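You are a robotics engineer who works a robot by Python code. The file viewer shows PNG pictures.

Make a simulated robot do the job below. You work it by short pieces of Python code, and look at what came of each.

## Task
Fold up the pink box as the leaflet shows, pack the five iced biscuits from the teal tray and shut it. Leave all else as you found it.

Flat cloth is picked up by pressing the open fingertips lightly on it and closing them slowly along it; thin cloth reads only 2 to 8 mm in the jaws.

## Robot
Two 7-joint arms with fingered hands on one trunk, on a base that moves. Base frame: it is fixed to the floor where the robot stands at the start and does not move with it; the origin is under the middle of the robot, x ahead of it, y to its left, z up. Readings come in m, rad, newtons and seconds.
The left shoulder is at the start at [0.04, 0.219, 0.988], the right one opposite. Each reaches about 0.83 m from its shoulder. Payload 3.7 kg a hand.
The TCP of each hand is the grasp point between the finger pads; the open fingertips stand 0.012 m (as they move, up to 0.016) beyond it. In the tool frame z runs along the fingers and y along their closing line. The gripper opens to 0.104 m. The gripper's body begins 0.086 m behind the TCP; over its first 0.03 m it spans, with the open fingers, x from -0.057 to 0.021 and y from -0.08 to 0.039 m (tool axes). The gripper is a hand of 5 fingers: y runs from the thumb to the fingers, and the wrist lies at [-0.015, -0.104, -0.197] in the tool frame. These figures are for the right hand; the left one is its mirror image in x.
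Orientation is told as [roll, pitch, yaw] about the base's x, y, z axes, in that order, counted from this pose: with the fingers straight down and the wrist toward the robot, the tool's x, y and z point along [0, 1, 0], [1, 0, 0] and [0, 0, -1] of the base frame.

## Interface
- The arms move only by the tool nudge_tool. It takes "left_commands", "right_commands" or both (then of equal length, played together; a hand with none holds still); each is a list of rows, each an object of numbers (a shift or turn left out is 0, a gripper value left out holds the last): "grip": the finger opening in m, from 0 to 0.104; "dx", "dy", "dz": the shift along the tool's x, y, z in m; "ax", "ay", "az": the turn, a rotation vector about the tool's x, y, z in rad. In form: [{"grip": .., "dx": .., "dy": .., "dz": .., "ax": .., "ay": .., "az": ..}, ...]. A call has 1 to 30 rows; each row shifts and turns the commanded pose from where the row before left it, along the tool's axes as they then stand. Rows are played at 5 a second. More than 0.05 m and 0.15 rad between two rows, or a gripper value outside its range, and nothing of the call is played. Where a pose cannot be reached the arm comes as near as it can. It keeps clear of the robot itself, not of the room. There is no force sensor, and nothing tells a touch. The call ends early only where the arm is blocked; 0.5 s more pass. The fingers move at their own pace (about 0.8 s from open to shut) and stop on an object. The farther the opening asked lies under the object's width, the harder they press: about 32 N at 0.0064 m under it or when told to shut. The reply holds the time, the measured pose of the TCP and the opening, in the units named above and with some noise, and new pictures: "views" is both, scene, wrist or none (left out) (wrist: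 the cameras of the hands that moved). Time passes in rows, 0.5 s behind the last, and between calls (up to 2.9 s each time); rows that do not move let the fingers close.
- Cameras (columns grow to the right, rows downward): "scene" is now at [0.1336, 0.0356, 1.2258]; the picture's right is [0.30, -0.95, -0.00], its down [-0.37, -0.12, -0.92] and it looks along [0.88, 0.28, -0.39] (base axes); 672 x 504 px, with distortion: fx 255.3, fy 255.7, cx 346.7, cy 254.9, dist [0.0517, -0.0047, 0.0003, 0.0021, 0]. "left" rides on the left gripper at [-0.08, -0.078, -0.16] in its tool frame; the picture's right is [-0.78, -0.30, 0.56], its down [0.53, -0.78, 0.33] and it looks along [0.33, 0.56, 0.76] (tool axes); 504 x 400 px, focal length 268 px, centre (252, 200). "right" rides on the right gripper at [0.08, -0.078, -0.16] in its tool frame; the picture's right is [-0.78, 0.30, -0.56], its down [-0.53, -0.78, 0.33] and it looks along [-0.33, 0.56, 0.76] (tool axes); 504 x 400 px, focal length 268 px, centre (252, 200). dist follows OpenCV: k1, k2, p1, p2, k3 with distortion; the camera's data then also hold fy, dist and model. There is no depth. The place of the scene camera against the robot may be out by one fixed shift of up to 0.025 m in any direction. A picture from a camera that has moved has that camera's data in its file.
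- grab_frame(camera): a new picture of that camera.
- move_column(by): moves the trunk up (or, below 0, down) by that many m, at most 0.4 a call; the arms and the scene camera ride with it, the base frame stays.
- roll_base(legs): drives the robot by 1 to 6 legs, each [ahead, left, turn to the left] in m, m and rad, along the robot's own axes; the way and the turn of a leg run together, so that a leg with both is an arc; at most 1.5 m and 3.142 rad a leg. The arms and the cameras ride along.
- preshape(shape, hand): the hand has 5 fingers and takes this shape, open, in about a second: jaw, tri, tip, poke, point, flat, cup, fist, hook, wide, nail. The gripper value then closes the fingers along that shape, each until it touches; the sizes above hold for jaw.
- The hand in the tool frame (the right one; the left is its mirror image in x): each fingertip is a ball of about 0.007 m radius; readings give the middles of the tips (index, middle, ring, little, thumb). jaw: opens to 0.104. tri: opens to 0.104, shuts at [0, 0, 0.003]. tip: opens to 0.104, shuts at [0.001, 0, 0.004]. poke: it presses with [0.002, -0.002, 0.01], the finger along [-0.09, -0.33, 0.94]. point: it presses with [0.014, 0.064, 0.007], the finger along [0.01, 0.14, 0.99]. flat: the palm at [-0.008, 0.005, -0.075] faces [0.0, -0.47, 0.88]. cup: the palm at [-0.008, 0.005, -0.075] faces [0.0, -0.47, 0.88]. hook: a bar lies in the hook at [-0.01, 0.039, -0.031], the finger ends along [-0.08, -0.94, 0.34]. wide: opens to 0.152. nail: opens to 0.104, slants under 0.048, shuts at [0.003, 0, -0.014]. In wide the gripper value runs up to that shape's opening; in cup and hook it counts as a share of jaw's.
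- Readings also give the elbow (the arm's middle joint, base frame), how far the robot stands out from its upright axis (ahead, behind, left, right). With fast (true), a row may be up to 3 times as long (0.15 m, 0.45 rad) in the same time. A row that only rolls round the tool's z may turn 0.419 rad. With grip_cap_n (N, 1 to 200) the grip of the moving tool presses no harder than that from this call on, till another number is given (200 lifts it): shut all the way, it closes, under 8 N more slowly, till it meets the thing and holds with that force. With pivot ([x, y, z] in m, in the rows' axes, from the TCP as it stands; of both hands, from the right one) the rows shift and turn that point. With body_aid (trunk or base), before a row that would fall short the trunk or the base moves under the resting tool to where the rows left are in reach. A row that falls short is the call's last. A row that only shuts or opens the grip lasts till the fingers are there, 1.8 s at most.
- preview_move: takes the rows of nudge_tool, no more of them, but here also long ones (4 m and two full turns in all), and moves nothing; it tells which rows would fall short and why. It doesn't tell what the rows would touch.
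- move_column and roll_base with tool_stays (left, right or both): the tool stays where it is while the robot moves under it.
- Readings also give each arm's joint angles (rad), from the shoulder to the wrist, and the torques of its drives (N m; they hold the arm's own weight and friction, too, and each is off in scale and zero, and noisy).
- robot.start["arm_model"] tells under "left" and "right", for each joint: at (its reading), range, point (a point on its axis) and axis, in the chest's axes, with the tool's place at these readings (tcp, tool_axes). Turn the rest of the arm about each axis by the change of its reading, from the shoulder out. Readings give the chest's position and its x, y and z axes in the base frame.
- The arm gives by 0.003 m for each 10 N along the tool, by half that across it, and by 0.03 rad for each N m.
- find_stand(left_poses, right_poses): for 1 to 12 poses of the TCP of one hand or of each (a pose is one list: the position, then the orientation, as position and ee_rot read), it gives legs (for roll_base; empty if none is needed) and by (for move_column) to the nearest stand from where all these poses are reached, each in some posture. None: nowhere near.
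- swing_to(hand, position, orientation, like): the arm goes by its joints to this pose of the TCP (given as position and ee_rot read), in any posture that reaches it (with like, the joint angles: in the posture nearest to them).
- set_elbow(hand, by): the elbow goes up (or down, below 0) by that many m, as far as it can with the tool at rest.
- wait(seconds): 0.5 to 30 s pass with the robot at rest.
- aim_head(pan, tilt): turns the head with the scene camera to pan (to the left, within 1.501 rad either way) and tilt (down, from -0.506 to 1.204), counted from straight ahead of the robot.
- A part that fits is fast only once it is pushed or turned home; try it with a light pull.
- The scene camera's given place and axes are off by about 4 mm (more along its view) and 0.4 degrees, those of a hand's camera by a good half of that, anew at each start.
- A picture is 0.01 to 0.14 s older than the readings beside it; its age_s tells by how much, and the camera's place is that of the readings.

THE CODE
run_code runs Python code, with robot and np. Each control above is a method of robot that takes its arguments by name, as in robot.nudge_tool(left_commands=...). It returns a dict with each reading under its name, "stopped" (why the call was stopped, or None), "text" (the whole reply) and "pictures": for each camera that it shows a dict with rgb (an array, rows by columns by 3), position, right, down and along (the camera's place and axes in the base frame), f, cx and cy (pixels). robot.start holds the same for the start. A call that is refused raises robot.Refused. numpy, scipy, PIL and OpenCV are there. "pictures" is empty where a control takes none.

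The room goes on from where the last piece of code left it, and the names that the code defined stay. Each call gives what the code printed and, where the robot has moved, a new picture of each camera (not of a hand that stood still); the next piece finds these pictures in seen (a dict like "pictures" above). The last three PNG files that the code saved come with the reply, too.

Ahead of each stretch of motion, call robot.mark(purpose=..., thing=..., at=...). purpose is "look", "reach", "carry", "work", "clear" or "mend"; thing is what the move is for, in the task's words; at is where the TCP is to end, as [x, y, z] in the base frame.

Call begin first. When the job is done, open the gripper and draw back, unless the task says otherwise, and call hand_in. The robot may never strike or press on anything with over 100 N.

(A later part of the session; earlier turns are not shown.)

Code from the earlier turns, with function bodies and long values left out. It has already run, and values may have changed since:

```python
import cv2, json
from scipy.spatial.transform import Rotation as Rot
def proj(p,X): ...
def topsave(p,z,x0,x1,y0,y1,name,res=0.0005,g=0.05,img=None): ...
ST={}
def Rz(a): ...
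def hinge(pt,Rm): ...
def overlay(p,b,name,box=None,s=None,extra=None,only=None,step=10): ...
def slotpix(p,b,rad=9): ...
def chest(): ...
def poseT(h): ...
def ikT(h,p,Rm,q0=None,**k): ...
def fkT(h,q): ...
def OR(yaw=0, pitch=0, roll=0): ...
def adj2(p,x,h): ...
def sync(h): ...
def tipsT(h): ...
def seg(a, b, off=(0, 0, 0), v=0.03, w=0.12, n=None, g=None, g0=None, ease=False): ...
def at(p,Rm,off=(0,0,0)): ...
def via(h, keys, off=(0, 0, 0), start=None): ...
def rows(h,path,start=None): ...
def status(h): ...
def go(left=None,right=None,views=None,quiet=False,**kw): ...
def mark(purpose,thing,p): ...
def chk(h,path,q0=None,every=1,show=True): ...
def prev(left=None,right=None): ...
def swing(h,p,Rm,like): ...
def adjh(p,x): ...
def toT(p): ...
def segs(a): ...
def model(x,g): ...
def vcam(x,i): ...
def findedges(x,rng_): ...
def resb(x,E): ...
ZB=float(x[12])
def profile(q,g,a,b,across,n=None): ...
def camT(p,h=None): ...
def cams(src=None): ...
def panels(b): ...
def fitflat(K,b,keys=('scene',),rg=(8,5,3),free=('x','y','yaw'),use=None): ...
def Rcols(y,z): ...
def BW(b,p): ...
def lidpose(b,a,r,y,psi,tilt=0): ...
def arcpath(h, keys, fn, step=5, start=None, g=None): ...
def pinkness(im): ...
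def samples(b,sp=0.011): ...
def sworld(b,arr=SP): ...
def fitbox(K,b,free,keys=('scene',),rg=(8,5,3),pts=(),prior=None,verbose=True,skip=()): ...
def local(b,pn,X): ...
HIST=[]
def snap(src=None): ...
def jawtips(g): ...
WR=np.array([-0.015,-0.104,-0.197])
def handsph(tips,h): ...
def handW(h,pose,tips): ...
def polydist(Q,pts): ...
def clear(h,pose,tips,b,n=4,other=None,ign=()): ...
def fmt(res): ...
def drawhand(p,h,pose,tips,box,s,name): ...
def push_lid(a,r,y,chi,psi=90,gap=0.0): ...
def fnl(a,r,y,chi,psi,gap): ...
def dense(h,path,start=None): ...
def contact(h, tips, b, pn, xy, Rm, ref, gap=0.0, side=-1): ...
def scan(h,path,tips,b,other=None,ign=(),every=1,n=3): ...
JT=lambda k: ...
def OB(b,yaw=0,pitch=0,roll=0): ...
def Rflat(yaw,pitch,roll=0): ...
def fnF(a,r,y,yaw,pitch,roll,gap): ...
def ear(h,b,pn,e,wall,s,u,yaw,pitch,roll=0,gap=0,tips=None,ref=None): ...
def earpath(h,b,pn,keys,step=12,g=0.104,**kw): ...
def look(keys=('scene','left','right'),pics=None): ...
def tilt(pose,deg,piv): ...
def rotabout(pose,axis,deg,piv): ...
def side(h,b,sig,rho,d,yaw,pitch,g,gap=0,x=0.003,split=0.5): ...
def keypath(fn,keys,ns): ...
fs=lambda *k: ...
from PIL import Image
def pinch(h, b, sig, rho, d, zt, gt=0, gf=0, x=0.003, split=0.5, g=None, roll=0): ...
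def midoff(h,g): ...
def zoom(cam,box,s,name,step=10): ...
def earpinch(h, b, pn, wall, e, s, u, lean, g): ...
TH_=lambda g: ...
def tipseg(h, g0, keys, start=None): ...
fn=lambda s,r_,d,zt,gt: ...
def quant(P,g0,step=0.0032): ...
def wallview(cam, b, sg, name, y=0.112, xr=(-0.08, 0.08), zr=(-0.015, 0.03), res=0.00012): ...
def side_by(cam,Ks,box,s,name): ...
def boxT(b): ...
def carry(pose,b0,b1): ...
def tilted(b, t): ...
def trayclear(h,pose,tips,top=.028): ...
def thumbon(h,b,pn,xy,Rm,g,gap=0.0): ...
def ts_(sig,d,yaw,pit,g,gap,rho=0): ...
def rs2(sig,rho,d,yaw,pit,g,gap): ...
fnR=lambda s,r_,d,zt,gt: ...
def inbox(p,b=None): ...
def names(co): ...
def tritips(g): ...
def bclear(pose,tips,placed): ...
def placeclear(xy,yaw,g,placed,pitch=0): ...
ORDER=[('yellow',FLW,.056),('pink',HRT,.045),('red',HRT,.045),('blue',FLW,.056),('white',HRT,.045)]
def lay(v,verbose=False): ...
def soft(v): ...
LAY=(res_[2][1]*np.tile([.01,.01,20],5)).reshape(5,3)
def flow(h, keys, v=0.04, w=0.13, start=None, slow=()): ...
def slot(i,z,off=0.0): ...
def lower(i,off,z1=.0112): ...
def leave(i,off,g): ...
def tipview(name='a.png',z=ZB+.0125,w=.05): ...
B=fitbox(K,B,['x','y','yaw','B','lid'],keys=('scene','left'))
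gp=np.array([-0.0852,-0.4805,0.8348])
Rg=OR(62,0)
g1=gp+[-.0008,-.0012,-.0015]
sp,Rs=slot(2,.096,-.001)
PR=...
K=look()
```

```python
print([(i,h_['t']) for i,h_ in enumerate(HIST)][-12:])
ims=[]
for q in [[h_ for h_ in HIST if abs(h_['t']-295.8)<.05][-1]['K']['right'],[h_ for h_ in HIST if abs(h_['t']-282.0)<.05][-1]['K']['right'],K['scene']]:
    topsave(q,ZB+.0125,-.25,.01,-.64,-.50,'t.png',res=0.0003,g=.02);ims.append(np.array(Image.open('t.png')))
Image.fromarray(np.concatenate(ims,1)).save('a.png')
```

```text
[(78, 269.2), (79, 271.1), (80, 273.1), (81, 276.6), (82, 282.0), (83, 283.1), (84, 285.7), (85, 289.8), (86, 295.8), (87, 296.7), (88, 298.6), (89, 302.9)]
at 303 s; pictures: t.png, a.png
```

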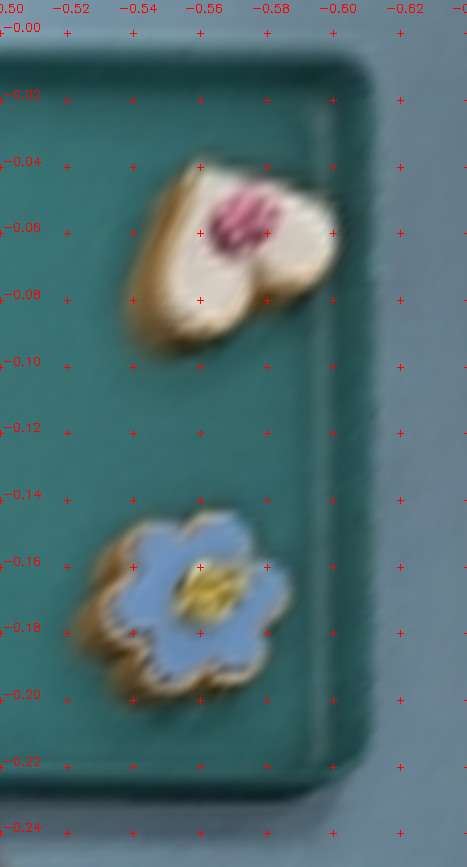

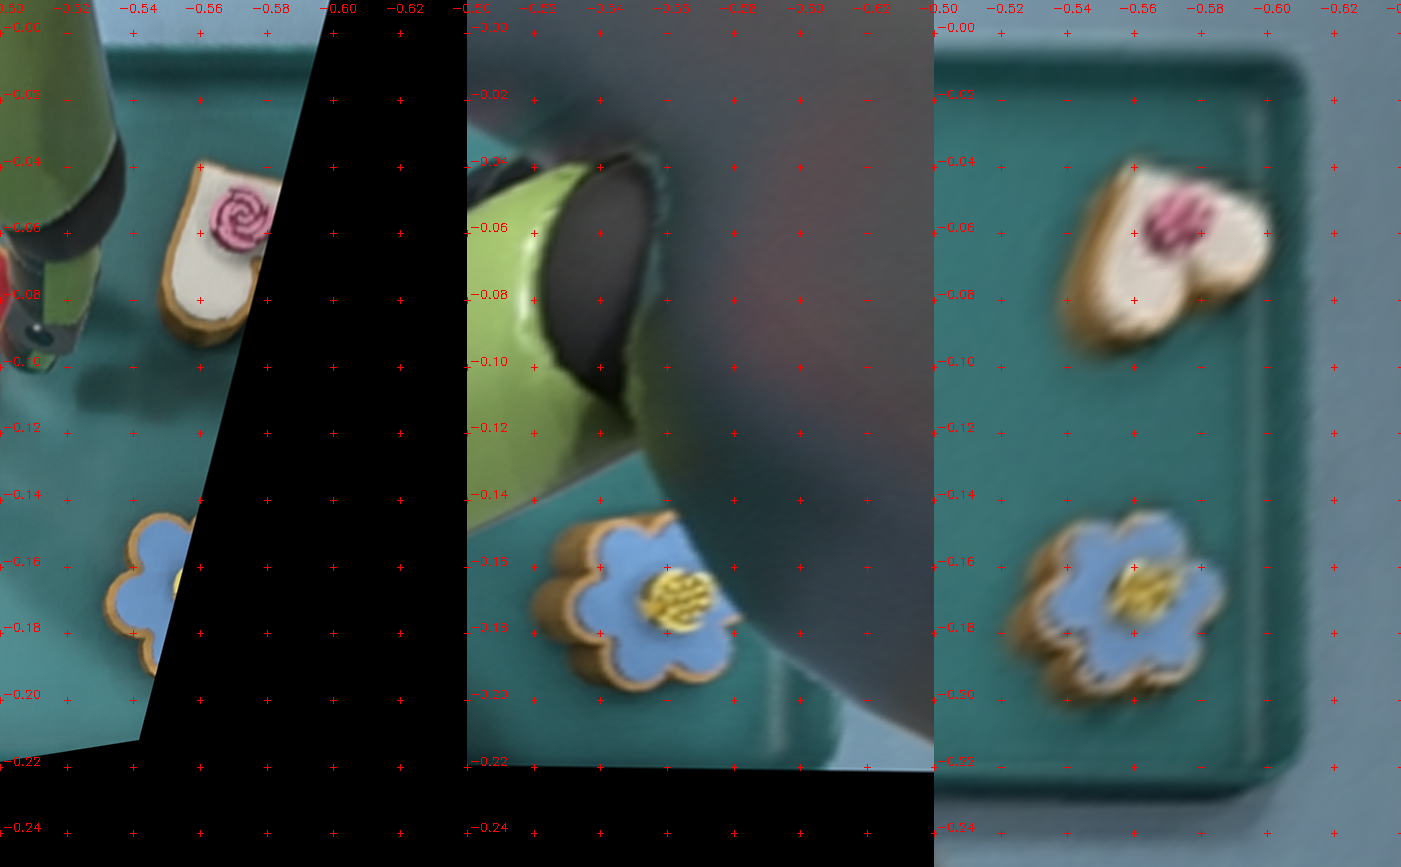

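```python
a_,b_=leave(2,0,.046)
b_=[(p_+np.array([.002,-.002,0])*i,R_,g_) for i,(p_,R_,g_) in enumerate(b_)]
hov=(np.array([-0.168,-0.5585,ZB+.045]),OR(5,0))
PR=b_+flow('right',[(b_[-1][0]+[-.008,-.05,.016],OR(46,0)),(np.array([-.185,-.14,.93]),OR(34,0),.064),(np.array([-.175,-.47,.905]),OR(10,0)),hov],start=b_[-1],v=.045)
scan('right',PR,tritips(.05),B,n=2,ign=[('.*','base|table')],every=2)
chk('right',PR,every=4)
mark('clear','iced biscuit: red heart',b_[-1][0])
r=go(right=a_+b_[:1],quiet=True);print(ST['right_grip_width'],ST['right_fingertips'])
mark('reach','iced biscuit: blue flower',hov[0])
r=go(right=PR[1:])
K=look()
B=fitbox(K,B,['x','y','yaw','B','lid'],keys=('scene','left'))
tipview(w=.06);zoom('scene',(250,205,400,310),8,'c.png')
```

```text
0 f0/iL 4  f1/iL 5
2 tip0/iL 22  tip0/rL 23
4 tip4/F 44  thumb/F 50
6 tip4/rR 29  tip4/sR 29
8 f1/dR 44  tip0/sR 52
10 f1/dR 89  f0/dR 90
12 f0/dR 166  f1/dR 173
14 f0/dR 250  palm/dR 257
16 cam/dR 324  f0/dR 334
18 cam/dR 374  palm/dR 414
0 [-0.173  0.115  0.847] [ 1.    0.1  -1.31  1.5   0.7  -1.1   0.48] err 0.000 0.00 mg 0.51 [-0.33 -0.25  1.02]
4 [-0.179  0.03   0.929] [ 1.13  0.36 -1.25  1.83  0.84 -1.27  0.6 ] err 0.000 0.00 mg 0.68 [-0.32 -0.33  1.06]
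8 [-0.185 -0.141  0.93 ] [ 1.07  0.87 -1.18  2.08  0.95 -1.16  0.58] err 0.000 0.00 mg 0.43 [-0.41 -0.47  1.09]
12 [-0.182 -0.313  0.923] [ 0.97  1.3  -1.12  2.02  1.15 -0.91  0.4 ] err 0.000 0.00 mg 0.49 [-0.51 -0.54  1.14]
16 [-0.174 -0.481  0.903] [ 0.89  1.48 -1.12  1.68  1.46 -0.7   0.05] err 0.000 0.00 mg 0.83 [-0.56 -0.55  1.17]
18 [-0.168 -0.558  0.868] [ 0.83  1.43 -1.13  1.39  1.68 -0.63 -0.24] err 0.000 0.00 mg 1.13 [-0.55 -0.55  1.15]
0.0465 [[0.0096, 0.0296, 0.0041], [-0.0088, 0.0302, 0.0041], [-0.025, -0.0053, -0.0556], [-0.0363, -0.0085, -0.0616], [0.0002, -0.0325, 0.0025]]
t 309.9 chest z 1.1891
right p [-0.1693 -0.557   0.8692] err [-1.3482  1.4726  1.5834] rot [-0.3  0.   0. ] grip 0.0628 
  q [0.651, 1.422, -0.909, 1.414, 1.609, -0.665, -0.201] tq [9.44, 10.11, 9.19, 0.99, 0.04, 0.73, -0.27] 
  tips [[0.0088, 0.0389, 0.004], [-0.0087, 0.0394, 0.0037], [-0.025, -0.0075, -0.0551], [-0.0357, -0.0083, -0.0614], [0.0004, -0.0403, 0.0039]]
fit {'x': (-0.1509, 0.0002), 'y': (0.0515, 0.0002), 'yaw': (-7.0, 0.1), 'B': (85.4, 0.6), 'lid': (-0.4, 0.9)} {'scene': 185, 'left': 122} 0.55
at 310 s; pictures: scene, right, a.png, c.png
```

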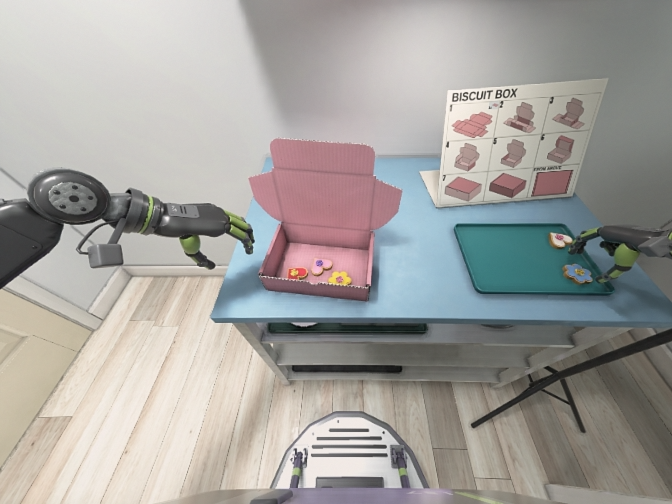

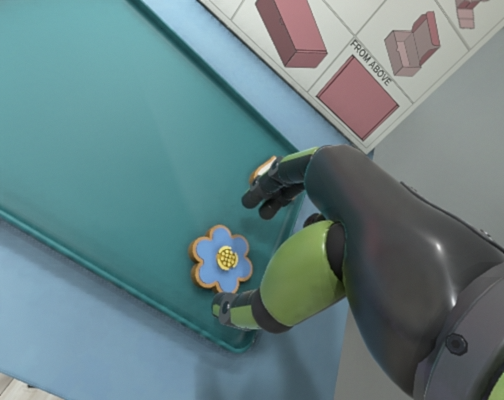

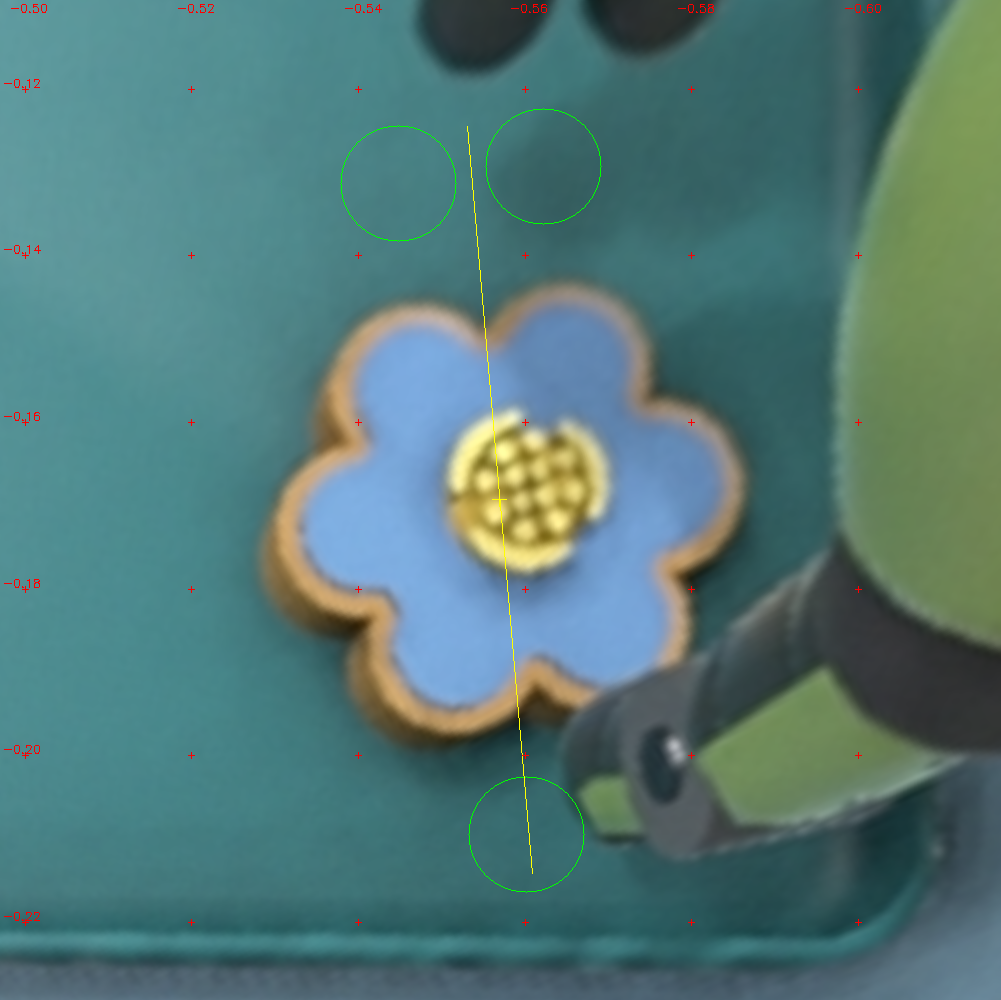

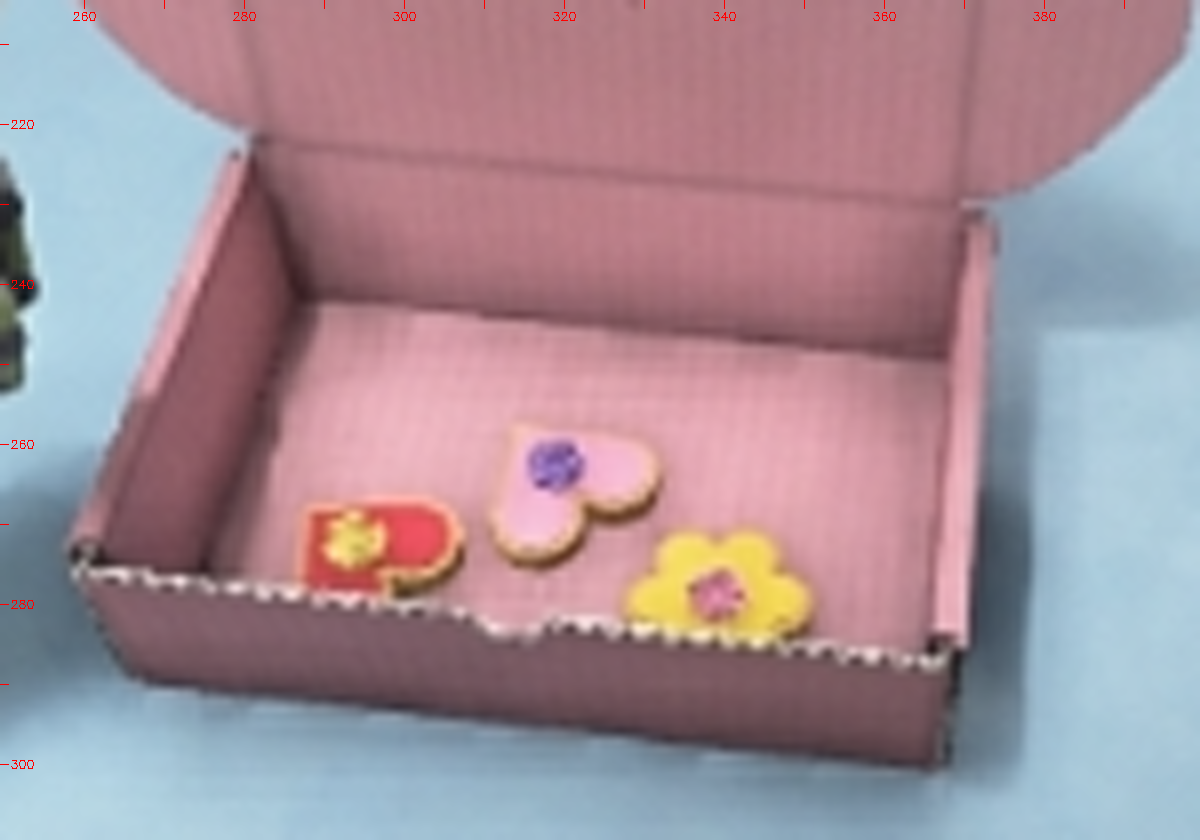

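```python
gp=np.array([-0.1675,-0.5592,0.8346]);Rg=OR(8,0)
PR=via('right',[(gp+[0,0,.016],Rg,dict(n=1)),(gp+[0,0,.005],Rg,dict(n=1)),(gp,Rg,dict(n=1))])
mark('reach','iced biscuit: blue flower',gp)
r=go(right=PR,grip_cap_n=9)
K=look(('right',));tipview(w=.06)
```

```text
t 310.8 chest z 1.1891
right p [-0.1677 -0.5588  0.8358] err [-0.2187  0.4306  1.2   ] rot [-0.2  0.1  0. ] grip 0.0628 
  q [0.607, 1.363, -0.909, 1.325, 1.693, -0.628, -0.365] tq [8.32, 10.67, 8.27, 0.8, 0.2, 0.78, -0.33] 
  tips [[0.0088, 0.0389, 0.004], [-0.0087, 0.0394, 0.0037], [-0.025, -0.0075, -0.0551], [-0.0357, -0.0083, -0.0614], [0.0004, -0.0403, 0.0039]]
at 311 s; pictures: scene, right, a.png
```

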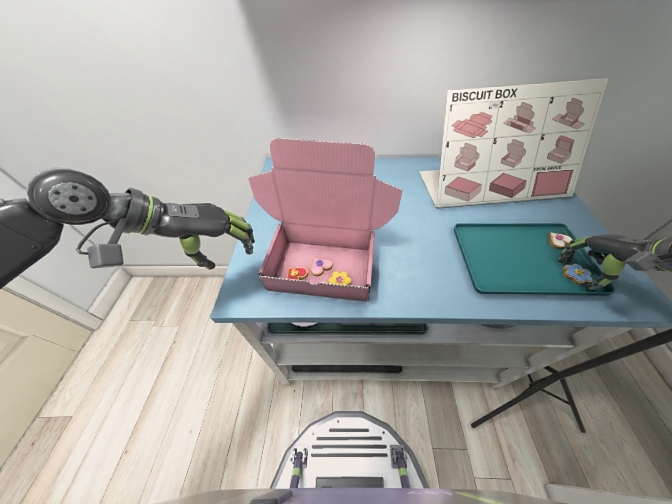

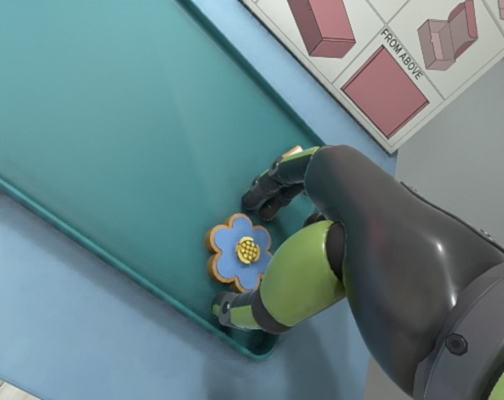

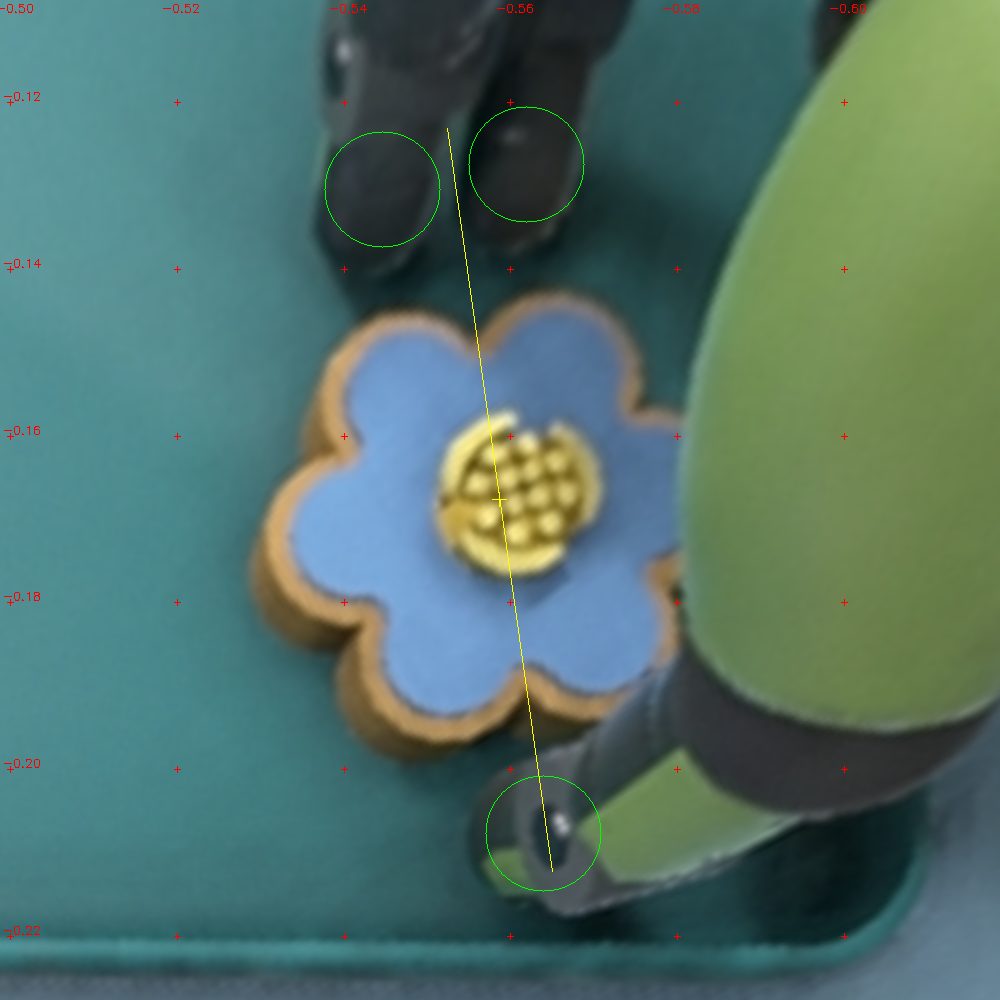

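```python
g1=gp+[0,0,-.0006]
r=go(right=[(g1,Rg,None),(g1,Rg,.03)],grip_cap_n=9);zg=poseT('right')[0][2]
mark('carry','iced biscuit: blue flower',slot(3,.0112)[0])
r=go(right=[(g1+[0,0,.008],Rg,None),(g1+[0,0,.025],Rg,None),(g1+[0,.012,.05],Rg,None)])
K=look()
B=fitbox(K,B,['x','y','yaw','B','lid'],keys=('scene','left'))
def boxtop(q,z=.011,res=.00025,discs=()):
    xs=np.arange(.09,-.09,-res);ys=np.arange(.13,-.13,-res);Y,X=np.meshgrid(ys,xs)
    uv=proj(q,BW(B,np.c_[X.ravel(),Y.ravel(),np.full(X.size,z)]));im=np.ascontiguousarray(cv2.remap(q['rgb'],uv[:,0].reshape(X.shape).astype('f4'),uv[:,1].reshape(X.shape).astype('f4'),cv2.INTER_CUBIC))
    px=lambda x,y:(int((.13-y)/res),int((.09-x)/res))
    cv2.rectangle(im,px(.0756,.112),px(-.0756,-.112),(0,255,0),1)
    for x in np.arange(-.08,.081,.02):
        cv2.putText(im,'%.2f'%x,(2,px(x,0)[1]),0,.4,(255,255,0),1)
        for y in np.arange(-.12,.121,.02):cv2.drawMarker(im,px(x,y),(255,255,0),0,5,1)
    for y in np.arange(-.12,.121,.02):cv2.putText(im,'%.2f'%y,(px(0,y)[0]-15,12),0,.4,(255,255,0),1)
    for d in discs:cv2.circle(im,px(d[0],d[1]),int(d[2]/res),(0,0,255),1)
    return im
def discs(i,v=None):
    x,y,a=LAY[i] if v is None else v;sh=ORDER[i][1];ca,sa=np.cos(np.radians(a)),np.sin(np.radians(a));return np.c_[x+sh[:,0]*ca-sh[:,1]*sa,y+sh[:,0]*sa+sh[:,1]*ca,sh[:,2]]
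Image.fromarray(boxtop(K['scene'],discs=np.concatenate([discs(i) for i in range(5)]))).save('b.png')
zoom('right',(180,140,340,330),5,'a.png')
```

```text
t 312.2 chest z 1.1891
right p [-0.1678 -0.5583  0.8355] err [-0.3168  0.8669  1.5   ] rot [-0.3 -0.   0. ] grip 0.0471 
  q [0.604, 1.363, -0.909, 1.326, 1.693, -0.623, -0.365] tq [7.71, 10.27, 7.52, 0.47, 0.05, 0.54, -0.36] 
  tips [[0.0076, 0.0307, 0.0043], [-0.0095, 0.0309, 0.004], [-0.0253, -0.0074, -0.0602], [-0.0356, -0.0068, -0.0657], [-0.0004, -0.0326, 0.0028]]
t 313.4 chest z 1.1891
right p [-0.1674 -0.5465  0.8843] err [0.1373 0.7039 0.3   ] rot [-0.3  0.2  0. ] grip 0.0465 
  q [0.66, 1.433, -0.878, 1.442, 1.63, -0.714, -0.243] tq [9.27, 10.41, 9.18, 0.67, 0.26, 0.77, -0.33] 
  tips [[0.0091, 0.03, 0.0042], [-0.0095, 0.0309, 0.004], [-0.0253, -0.0052, -0.0651], [-0.0373, -0.0057, -0.0705], [-0.0004, -0.0326, 0.0028]]
fit {'x': (-0.151, 0.0002), 'y': (0.0513, 0.0002), 'yaw': (-7.0, 0.1), 'B': (85.4, 0.6), 'lid': (-0.5, 0.9)} {'scene': 185, 'left': 128} 0.56
at 313 s; pictures: scene, right, b.png, a.png
```

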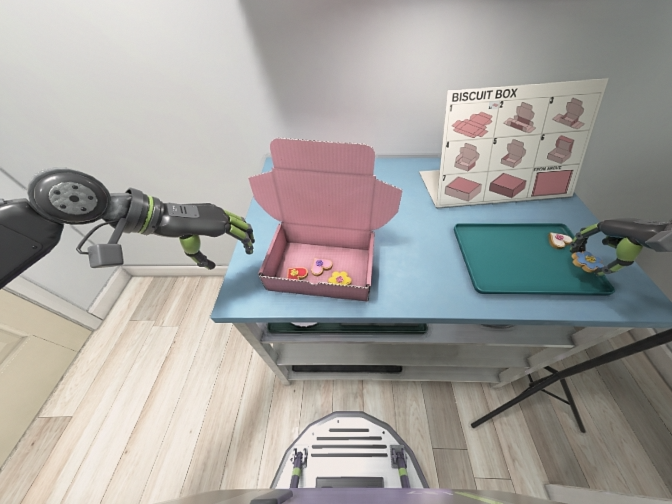

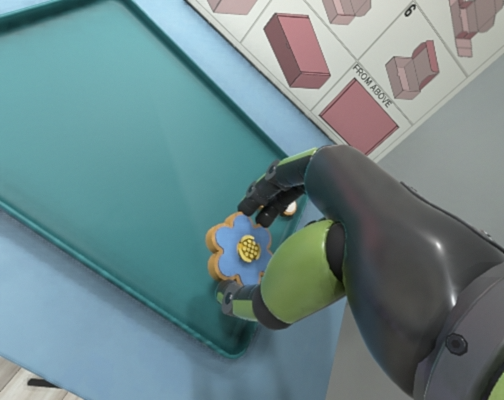

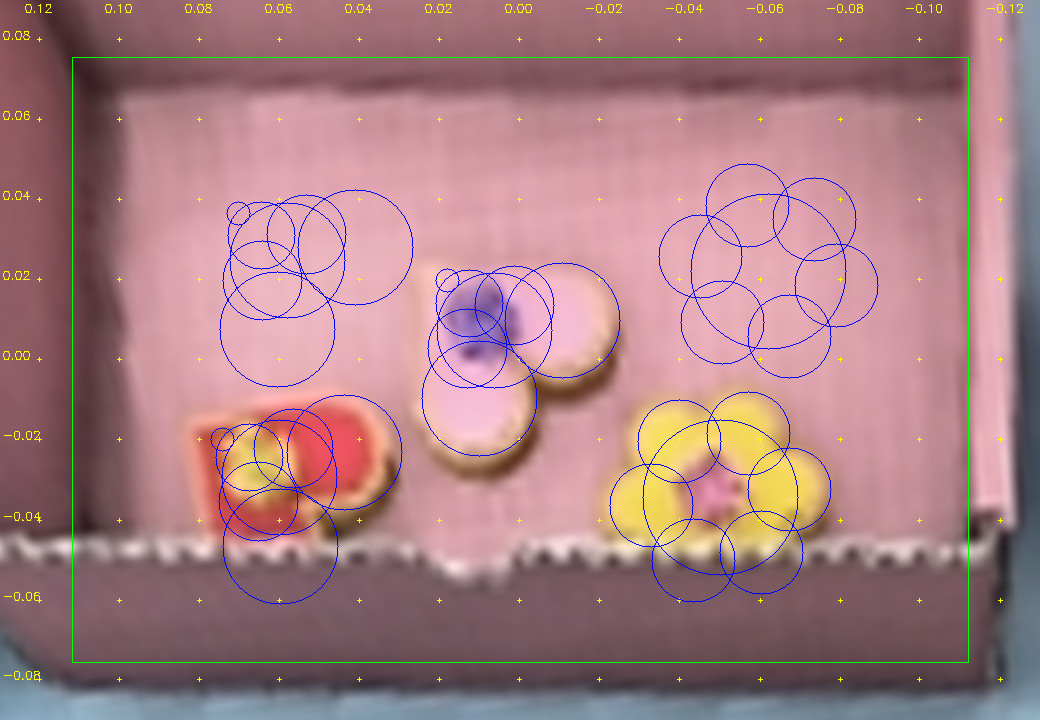

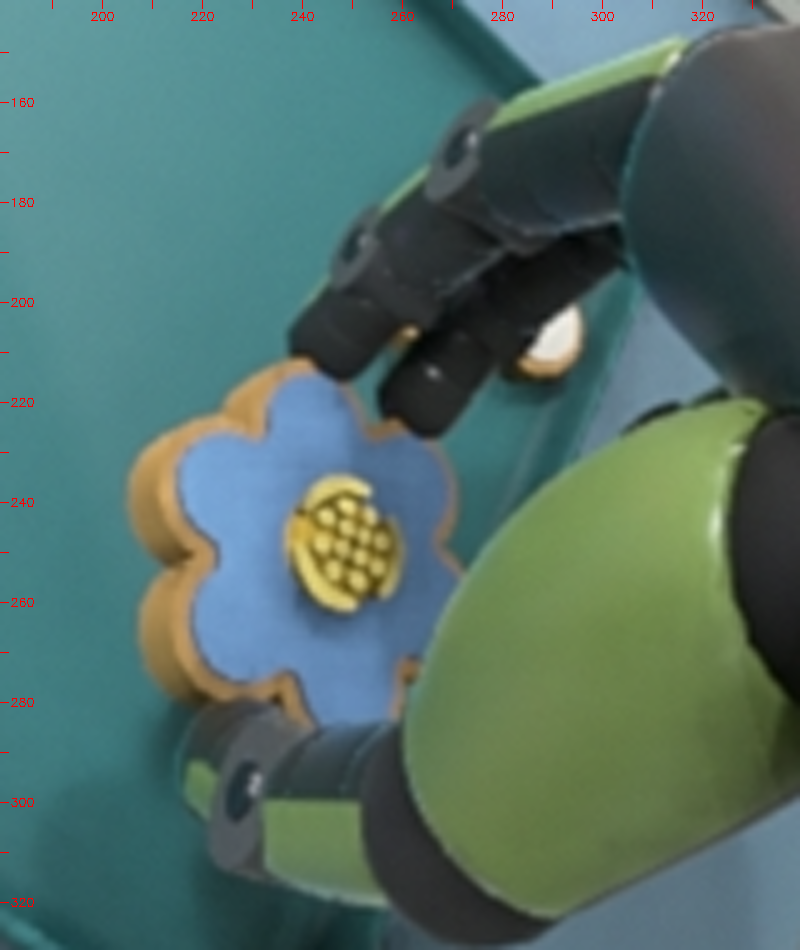

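```python
LAY[3]=[.0235,-.0635,48]
sp,Rs=slot(3,.096,-.001)
PR=flow('right',[(np.array([-.172,-.46,.905]),OR(12,0)),(np.array([-.178,-.16,.93]),OR(36,0)),(sp+[-.018,-.04,.01],Rs),(sp,Rs)],v=.042)+lower(3,-.001,.0115)
scan('right',PR,tritips(.047),B,n=2,ign=[('.*','base|table')])
mark('carry','iced biscuit: blue flower',PR[-1][0])
r=go(right=PR)
K=look();print(inbox(tipsT('right')))
zoom('right',(150,120,370,340),4,'a.png');zoom('left',(200,40,370,220),5,'b.png')
```

```text
0 cam/dR 343  f0/dR 359
1 cam/dR 315  f0/dR 317
2 f0/dR 274  palm/dR 280
3 f0/dR 232  palm/dR 240
4 f0/dR 189  f1/dR 198
5 f0/dR 149  f1/dR 155
6 f0/dR 110  f1/dR 112
7 f1/dR 73  f0/dR 77
8 f1/dR 43  f0/dR 58
9 f1/dR 37  tip0/sR 43
10 tip0/rR 26  tip1/rR 26
11 tip4/rR 25  f3/dR 25
12 f3/lid 12  palm/lid 12
13 f3/lid 9  palm/lid 9
14 f3/lid 6  palm/lid 7
15 thumb/iR 5  f3/lid 5
16 thumb/iR 5  f3/lid 5
t 317.7 chest z 1.1877
right p [-0.1355 -0.014   0.8351] err [-0.8342 -0.0474  0.9834] rot [-0.  -0.3 -0.1] grip 0.0464 
  q [0.939, 0.415, -1.223, 1.641, 0.737, -1.063, 0.442] tq [13.84, 0.83, 7.44, 2.95, -0.19, 0.45, -0.37] 
  tips [[0.0091, 0.03, 0.0042], [-0.0095, 0.0309, 0.004], [-0.0253, -0.0052, -0.0651], [-0.0373, -0.0057, -0.0705], [-0.0004, -0.0326, 0.0028]]
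[[ 0.0367 -0.0345  0.0084]
 [ 0.0511 -0.0463  0.0086]
 [ 0.0383 -0.0837  0.0777]
 [ 0.0468 -0.0922  0.0831]
 [ 0.0018 -0.0874  0.0096]]
at 318 s; pictures: scene, right, a.png, b.png
```

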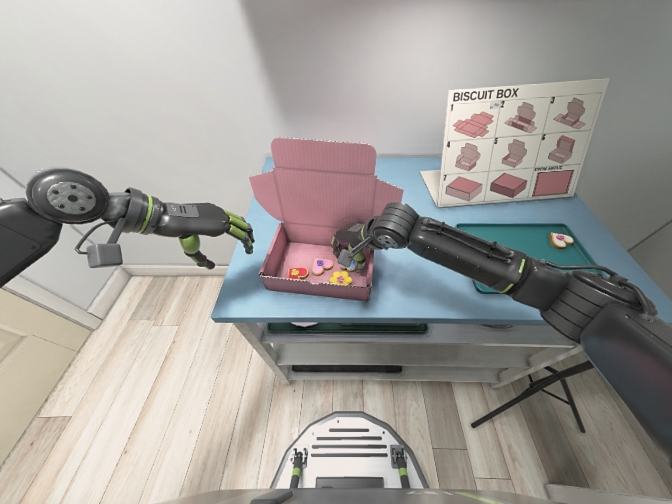

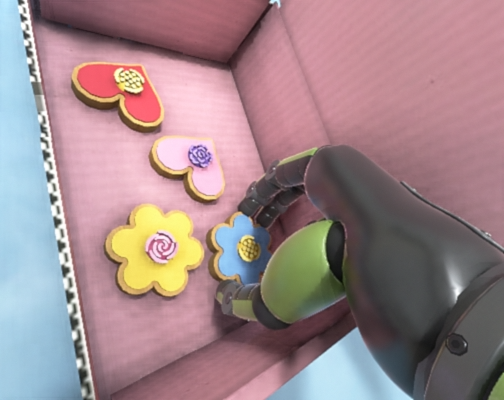

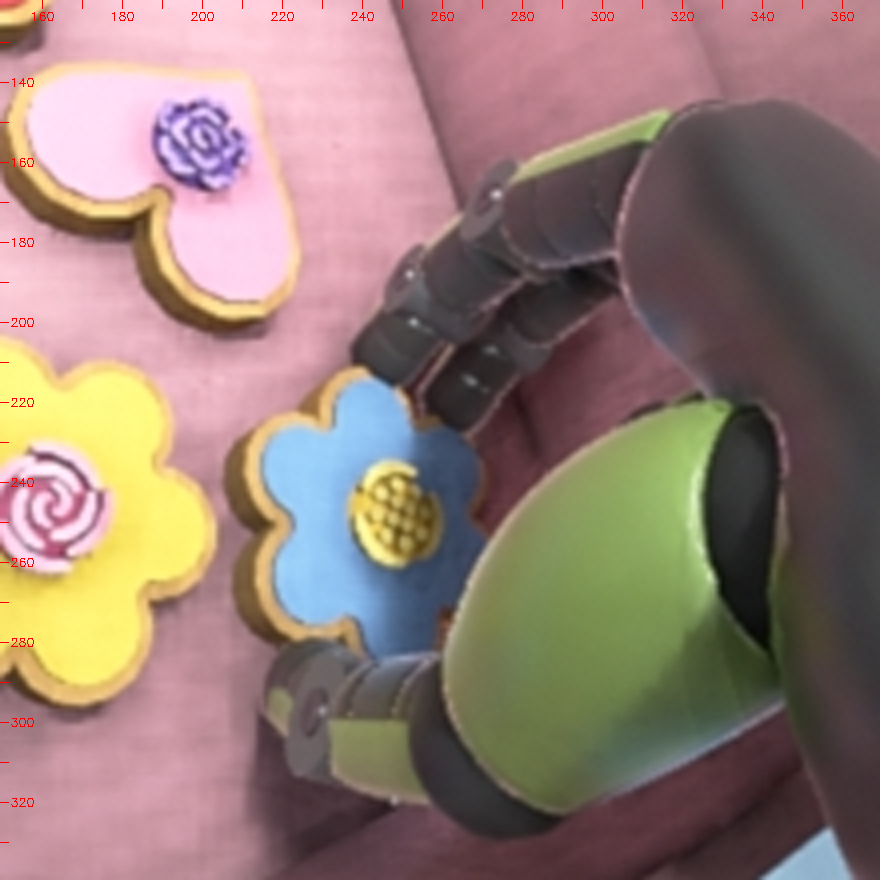

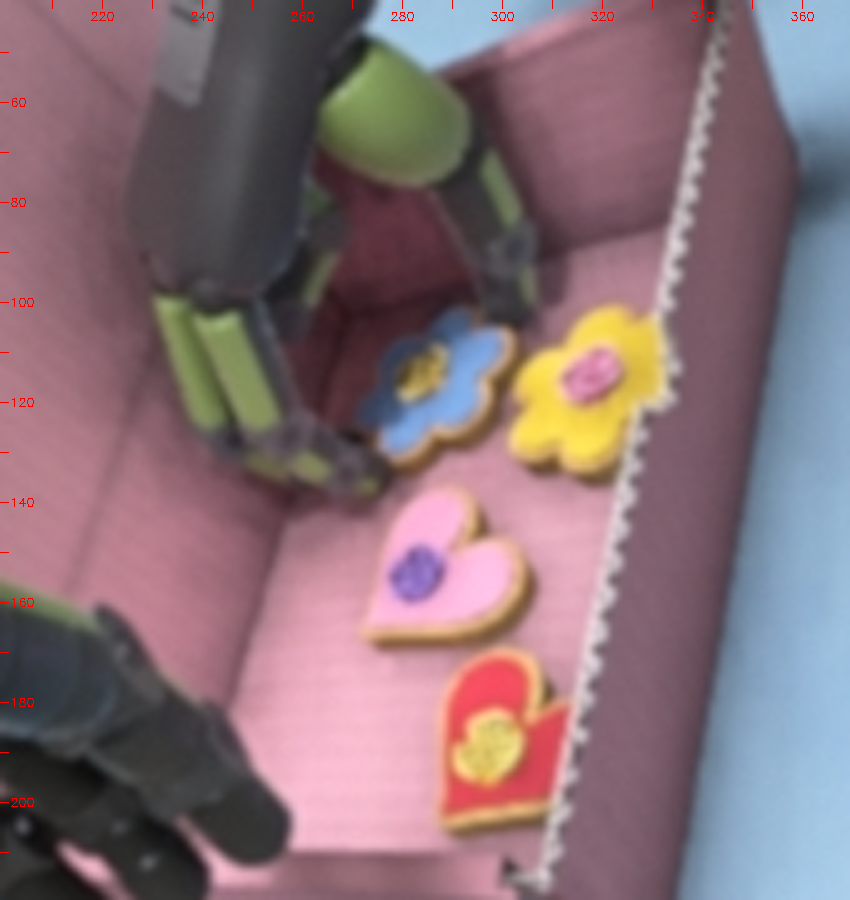

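```python
def lean(yaw,l,pit=0): return Rz(yaw)@Rot.from_euler('x',-l,degrees=True).as_matrix()@OR(0,pit)
q0_=np.array([1.13,0.737,-0.881,0.358,1.759,-1.412,-1.649])
for a_,l_,pit in[(30,0,0),(26,0,0),(22,0,0),(26,3,0),(26,5,0),(26,3,2),(26,4,2),(28,5,2),(-15,0,0)]:
    Rm=lean(a_,l_,pit);q,ep,er,mg,el=ikT('right',np.array([-.060,-.574,.835]),Rm,q0_,it=60)
    print(a_,l_,pit,q.round(2),'%.4f %.2f'%(ep,er),(Rm@WR).round(3),(tritips(.04)[[0,1,4]]@Rm.T)[:,2].round(4))
```

```text
30 0 0 [ 1.11  0.79 -0.73  0.29  1.63 -1.16 -1.31] 0.0213 0.01 [-0.083 -0.065  0.197] [-0.0038 -0.004  -0.003 ]
26 0 0 [ 1.1   0.78 -0.72  0.28  1.61 -1.12 -1.25] 0.0141 0.01 [-0.087 -0.059  0.197] [-0.0038 -0.004  -0.003 ]
22 0 0 [ 1.21  0.7  -0.74  0.05  1.61 -1.08 -1.32] 0.0051 0.00 [-0.091 -0.053  0.197] [-0.0038 -0.004  -0.003 ]
26 3 0 [ 1.18  0.73 -0.77  0.13  1.64 -1.07 -1.36] 0.0015 0.00 [-0.091 -0.05   0.198] [-0.0042 -0.0035 -0.003 ]
26 5 0 [ 1.08  0.81 -0.78  0.36  1.64 -1.03 -1.24] 0.0000 0.00 [-0.094 -0.044  0.198] [-0.0045 -0.0032 -0.0031]
26 3 2 [ 1.16  0.74 -0.73  0.13  1.66 -1.07 -1.39] 0.0006 0.00 [-0.097 -0.053  0.194] [-0.0033 -0.0026 -0.004 ]
26 4 2 [ 1.08  0.79 -0.74  0.3   1.67 -1.04 -1.3 ] 0.0000 0.00 [-0.099 -0.05   0.194] [-0.0034 -0.0024 -0.004 ]
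28 5 2 [ 1.09  0.79 -0.73  0.28  1.67 -1.05 -1.35] 0.0000 0.00 [-0.099 -0.05   0.194] [-0.0035 -0.0023 -0.004 ]
-15 0 0 [ 0.96  1.01 -1.03  0.91  1.24 -0.74  0.14] 0.0000 0.00 [-0.104  0.012  0.197] [-0.0038 -0.004  -0.003 ]
at 318 s; pictures: none, as the robot has not moved
```

```python
a_,b_=leave(3,0,.056)
b_=[(p_+np.array([-.001,.0007,0])*i,R_,g_) for i,(p_,R_,g_) in enumerate(b_)]
Rg=lean(26,6,1)
hov=(np.array([-0.061,-0.574,ZB+.045]),Rg)
PR=b_+flow('right',[(b_[-1][0]+[-.03,-.04,.018],OR(38,0)),(np.array([-.175,-.15,.932]),OR(34,0)),(np.array([-.095,-.49,.905]),lean(27,5,1)),hov],start=b_[-1],v=.045)
scan('right',PR,tritips(.056),B,n=2,ign=[('.*','base|table')],every=1)
chk('right',PR,every=4)
mark('clear','iced biscuit: blue flower',b_[-1][0])
r=go(right=a_+b_[:1],quiet=True);print(ST['right_grip_width'],ST['right_fingertips'])
mark('reach','iced biscuit: white heart',hov[0])
r=go(right=PR[1:])
K=look()
B=fitbox(K,B,['x','y','yaw','B','lid'],keys=('scene','left'))
tipview(w=.06);Image.fromarray(boxtop(K['scene'],discs=np.concatenate([discs(i) for i in range(5)]))).save('b.png')
```

```text
0 f1/B 5  thumb/iR 5
1 f1/lid 8  f3/lid 9
2 f1/lid 13  f3/lid 14
3 tip4/rR 25  tip4/sR 26
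4 tip1/rR 27  tip1/sR 28
5 f1/dR 35  tip0/rR 39
6 f1/dR 37  f0/dR 52
7 f1/dR 65  f0/dR 69
8 f0/dR 99  f1/dR 102
9 f0/dR 136  f1/dR 142
10 f0/dR 175  f1/dR 183
11 f0/dR 215  palm/dR 223
12 f0/dR 256  palm/dR 262
13 f0/dR 297  palm/dR 300
14 cam/dR 331  f0/dR 336
15 cam/dR 356  palm/dR 375
16 cam/dR 383  palm/dR 412
0 [-0.135 -0.014  0.846] [ 0.96  0.42 -1.22  1.65  0.76 -1.08  0.43] err 0.000 0.00 mg 0.82 [-0.35 -0.35  1.02]
4 [-0.171 -0.083  0.931] [ 1.06  0.67 -1.15  1.99  0.9  -1.25  0.57] err 0.000 0.00 mg 0.53 [-0.37 -0.42  1.07]
8 [-0.164 -0.255  0.929] [ 0.99  1.13 -1.07  1.99  1.15 -1.01  0.28] err 0.000 0.00 mg 0.53 [-0.47 -0.51  1.11]
12 [-0.117 -0.422  0.915] [ 0.95  1.25 -1.02  1.55  1.51 -0.87 -0.31] err 0.000 0.00 mg 0.96 [-0.5  -0.53  1.13]
16 [-0.061 -0.574  0.868] [ 1.06  0.93 -0.89  0.59  1.71 -1.01 -1.09] err 0.000 0.00 mg 0.56 [-0.42 -0.48  1.1 ]
0.0557 [[0.009, 0.0357, 0.0042], [-0.0079, 0.035, 0.0036], [-0.0246, -0.0072, -0.0619], [-0.0352, -0.0079, -0.0672], [-0.0002, -0.0355, 0.0028]]
t 323.7 chest z 1.1901
right p [-0.0625 -0.5715  0.8688] err [-1.4973  2.506   1.1834] rot [-0.2  0.  -0.1] grip 0.0552 
  q [1.011, 0.942, -0.803, 0.656, 1.644, -1.012, -1.049] tq [14.84, 5.91, 6.26, 2.6, 0.59, 0.56, -0.34] 
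  tips [[0.009, 0.0357, 0.0042], [-0.0079, 0.035, 0.0036], [-0.0249, -0.0065, -0.0552], [-0.0358, -0.0078, -0.0627], [-0.0002, -0.0355, 0.0028]]
fit {'x': (-0.1512, 0.0002), 'y': (0.0523, 0.0002), 'yaw': (-7.1, 0.1), 'B': (84.9, 0.6), 'lid': (-0.0, 0.9)} {'scene': 182, 'left': 126} 0.49
at 324 s; pictures: scene, right, a.png, b.png
```

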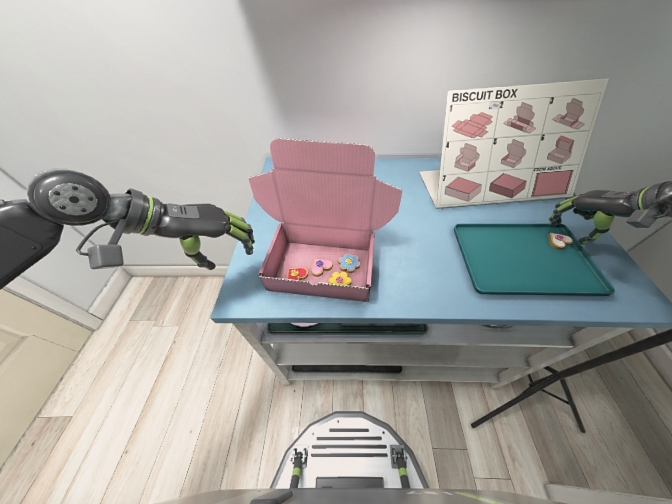

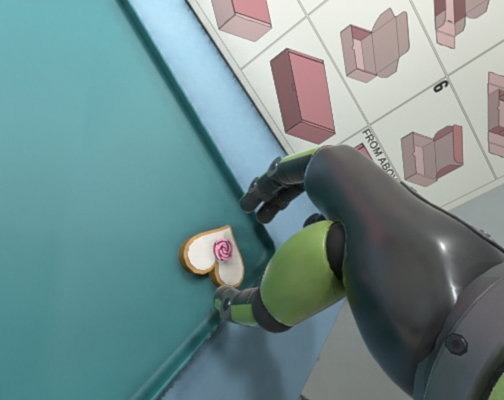

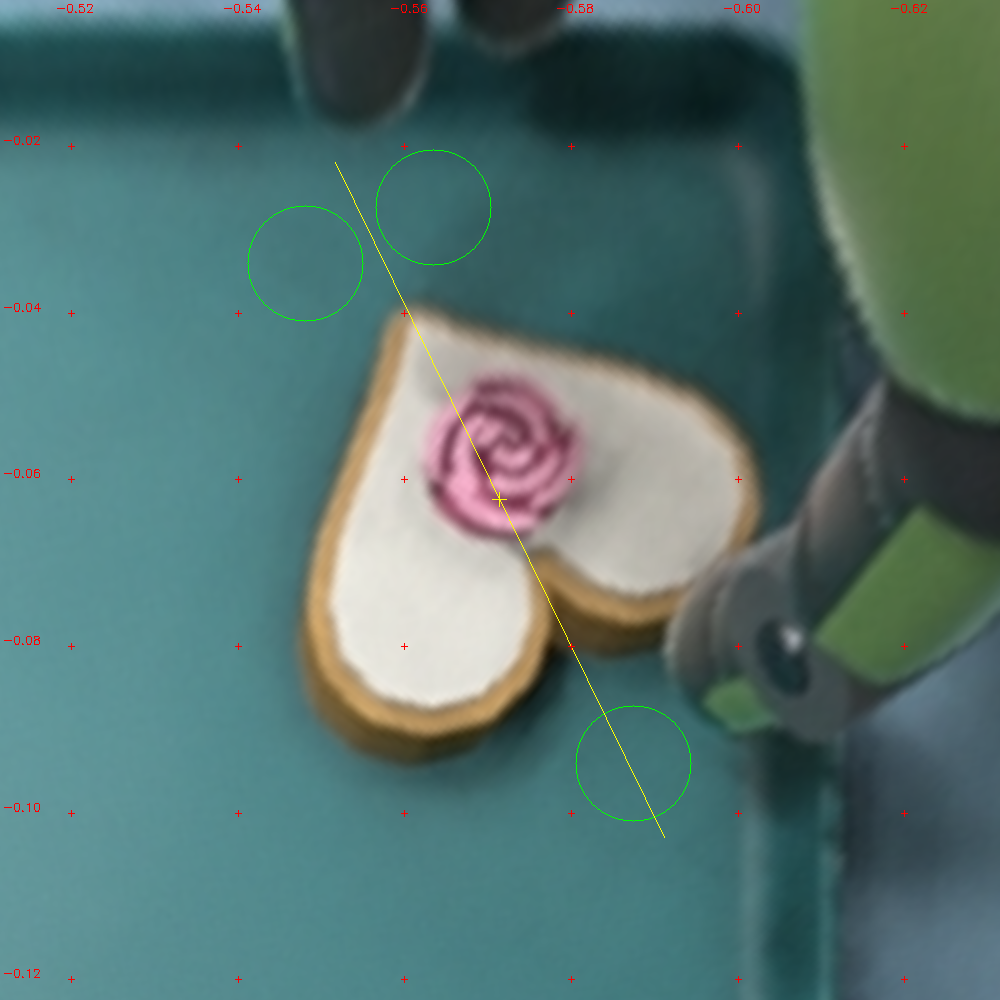

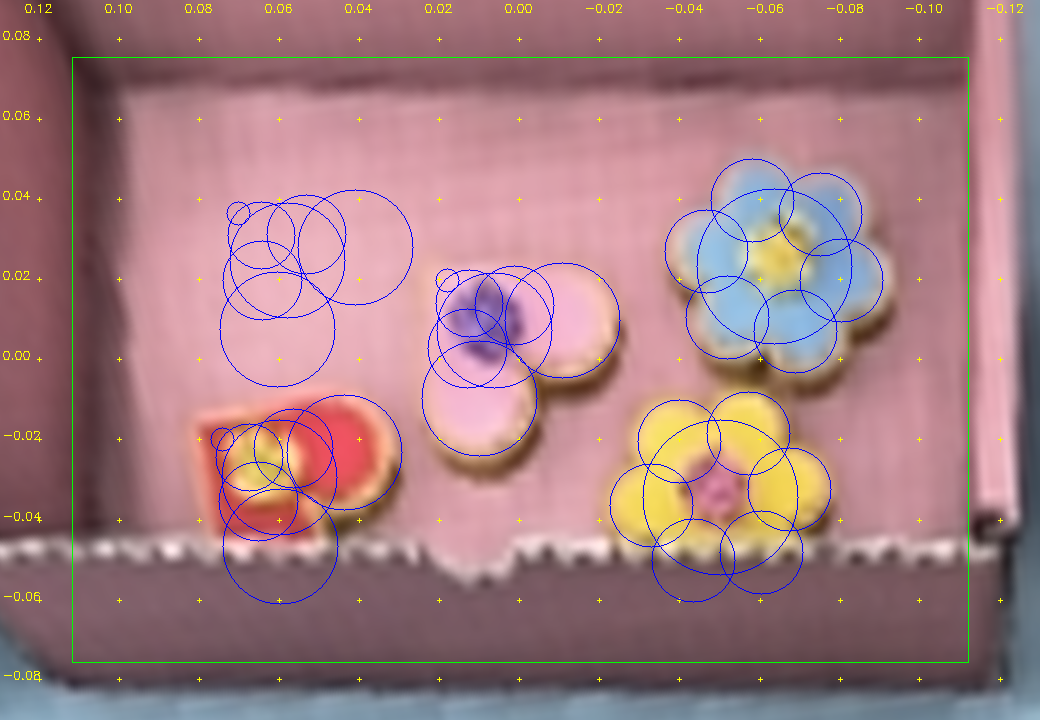

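```python
gp=np.array([-0.0632,-0.5748,0.8346]);Rg=lean(27.5,6,1)
PR=via('right',[(gp+[0,0,.016],Rg,dict(n=1)),(gp+[0,0,.005],Rg,dict(n=1)),(gp,Rg,dict(n=1))])
chk('right',PR,every=2)
mark('reach','iced biscuit: white heart',gp)
r=go(right=PR,grip_cap_n=9)
K=look(('right',));tipview(w=.06)
```

```text
0 [-0.063 -0.575  0.851] [ 1.02  0.88 -0.77  0.52  1.66 -1.03 -1.18] err 0.000 0.00 mg 0.48 [-0.41 -0.47  1.09]
2 [-0.063 -0.575  0.835] [ 1.02  0.84 -0.73  0.44  1.64 -1.02 -1.24] err 0.000 0.00 mg 0.41 [-0.4  -0.46  1.09]
t 324.7 chest z 1.1901
right p [-0.0643 -0.5737  0.8358] err [-1.0862  1.07    1.2   ] rot [-0.1  0.2 -0.1] grip 0.0552 
  q [1.0, 0.873, -0.77, 0.508, 1.672, -1.004, -1.199] tq [13.71, 5.45, 4.35, 2.25, 0.36, 0.38, -0.26] 
  tips [[0.009, 0.0357, 0.0042], [-0.0079, 0.035, 0.0036], [-0.0249, -0.0065, -0.0552], [-0.0358, -0.0078, -0.0627], [-0.0002, -0.0355, 0.0028]]
at 325 s; pictures: scene, right, a.png
```

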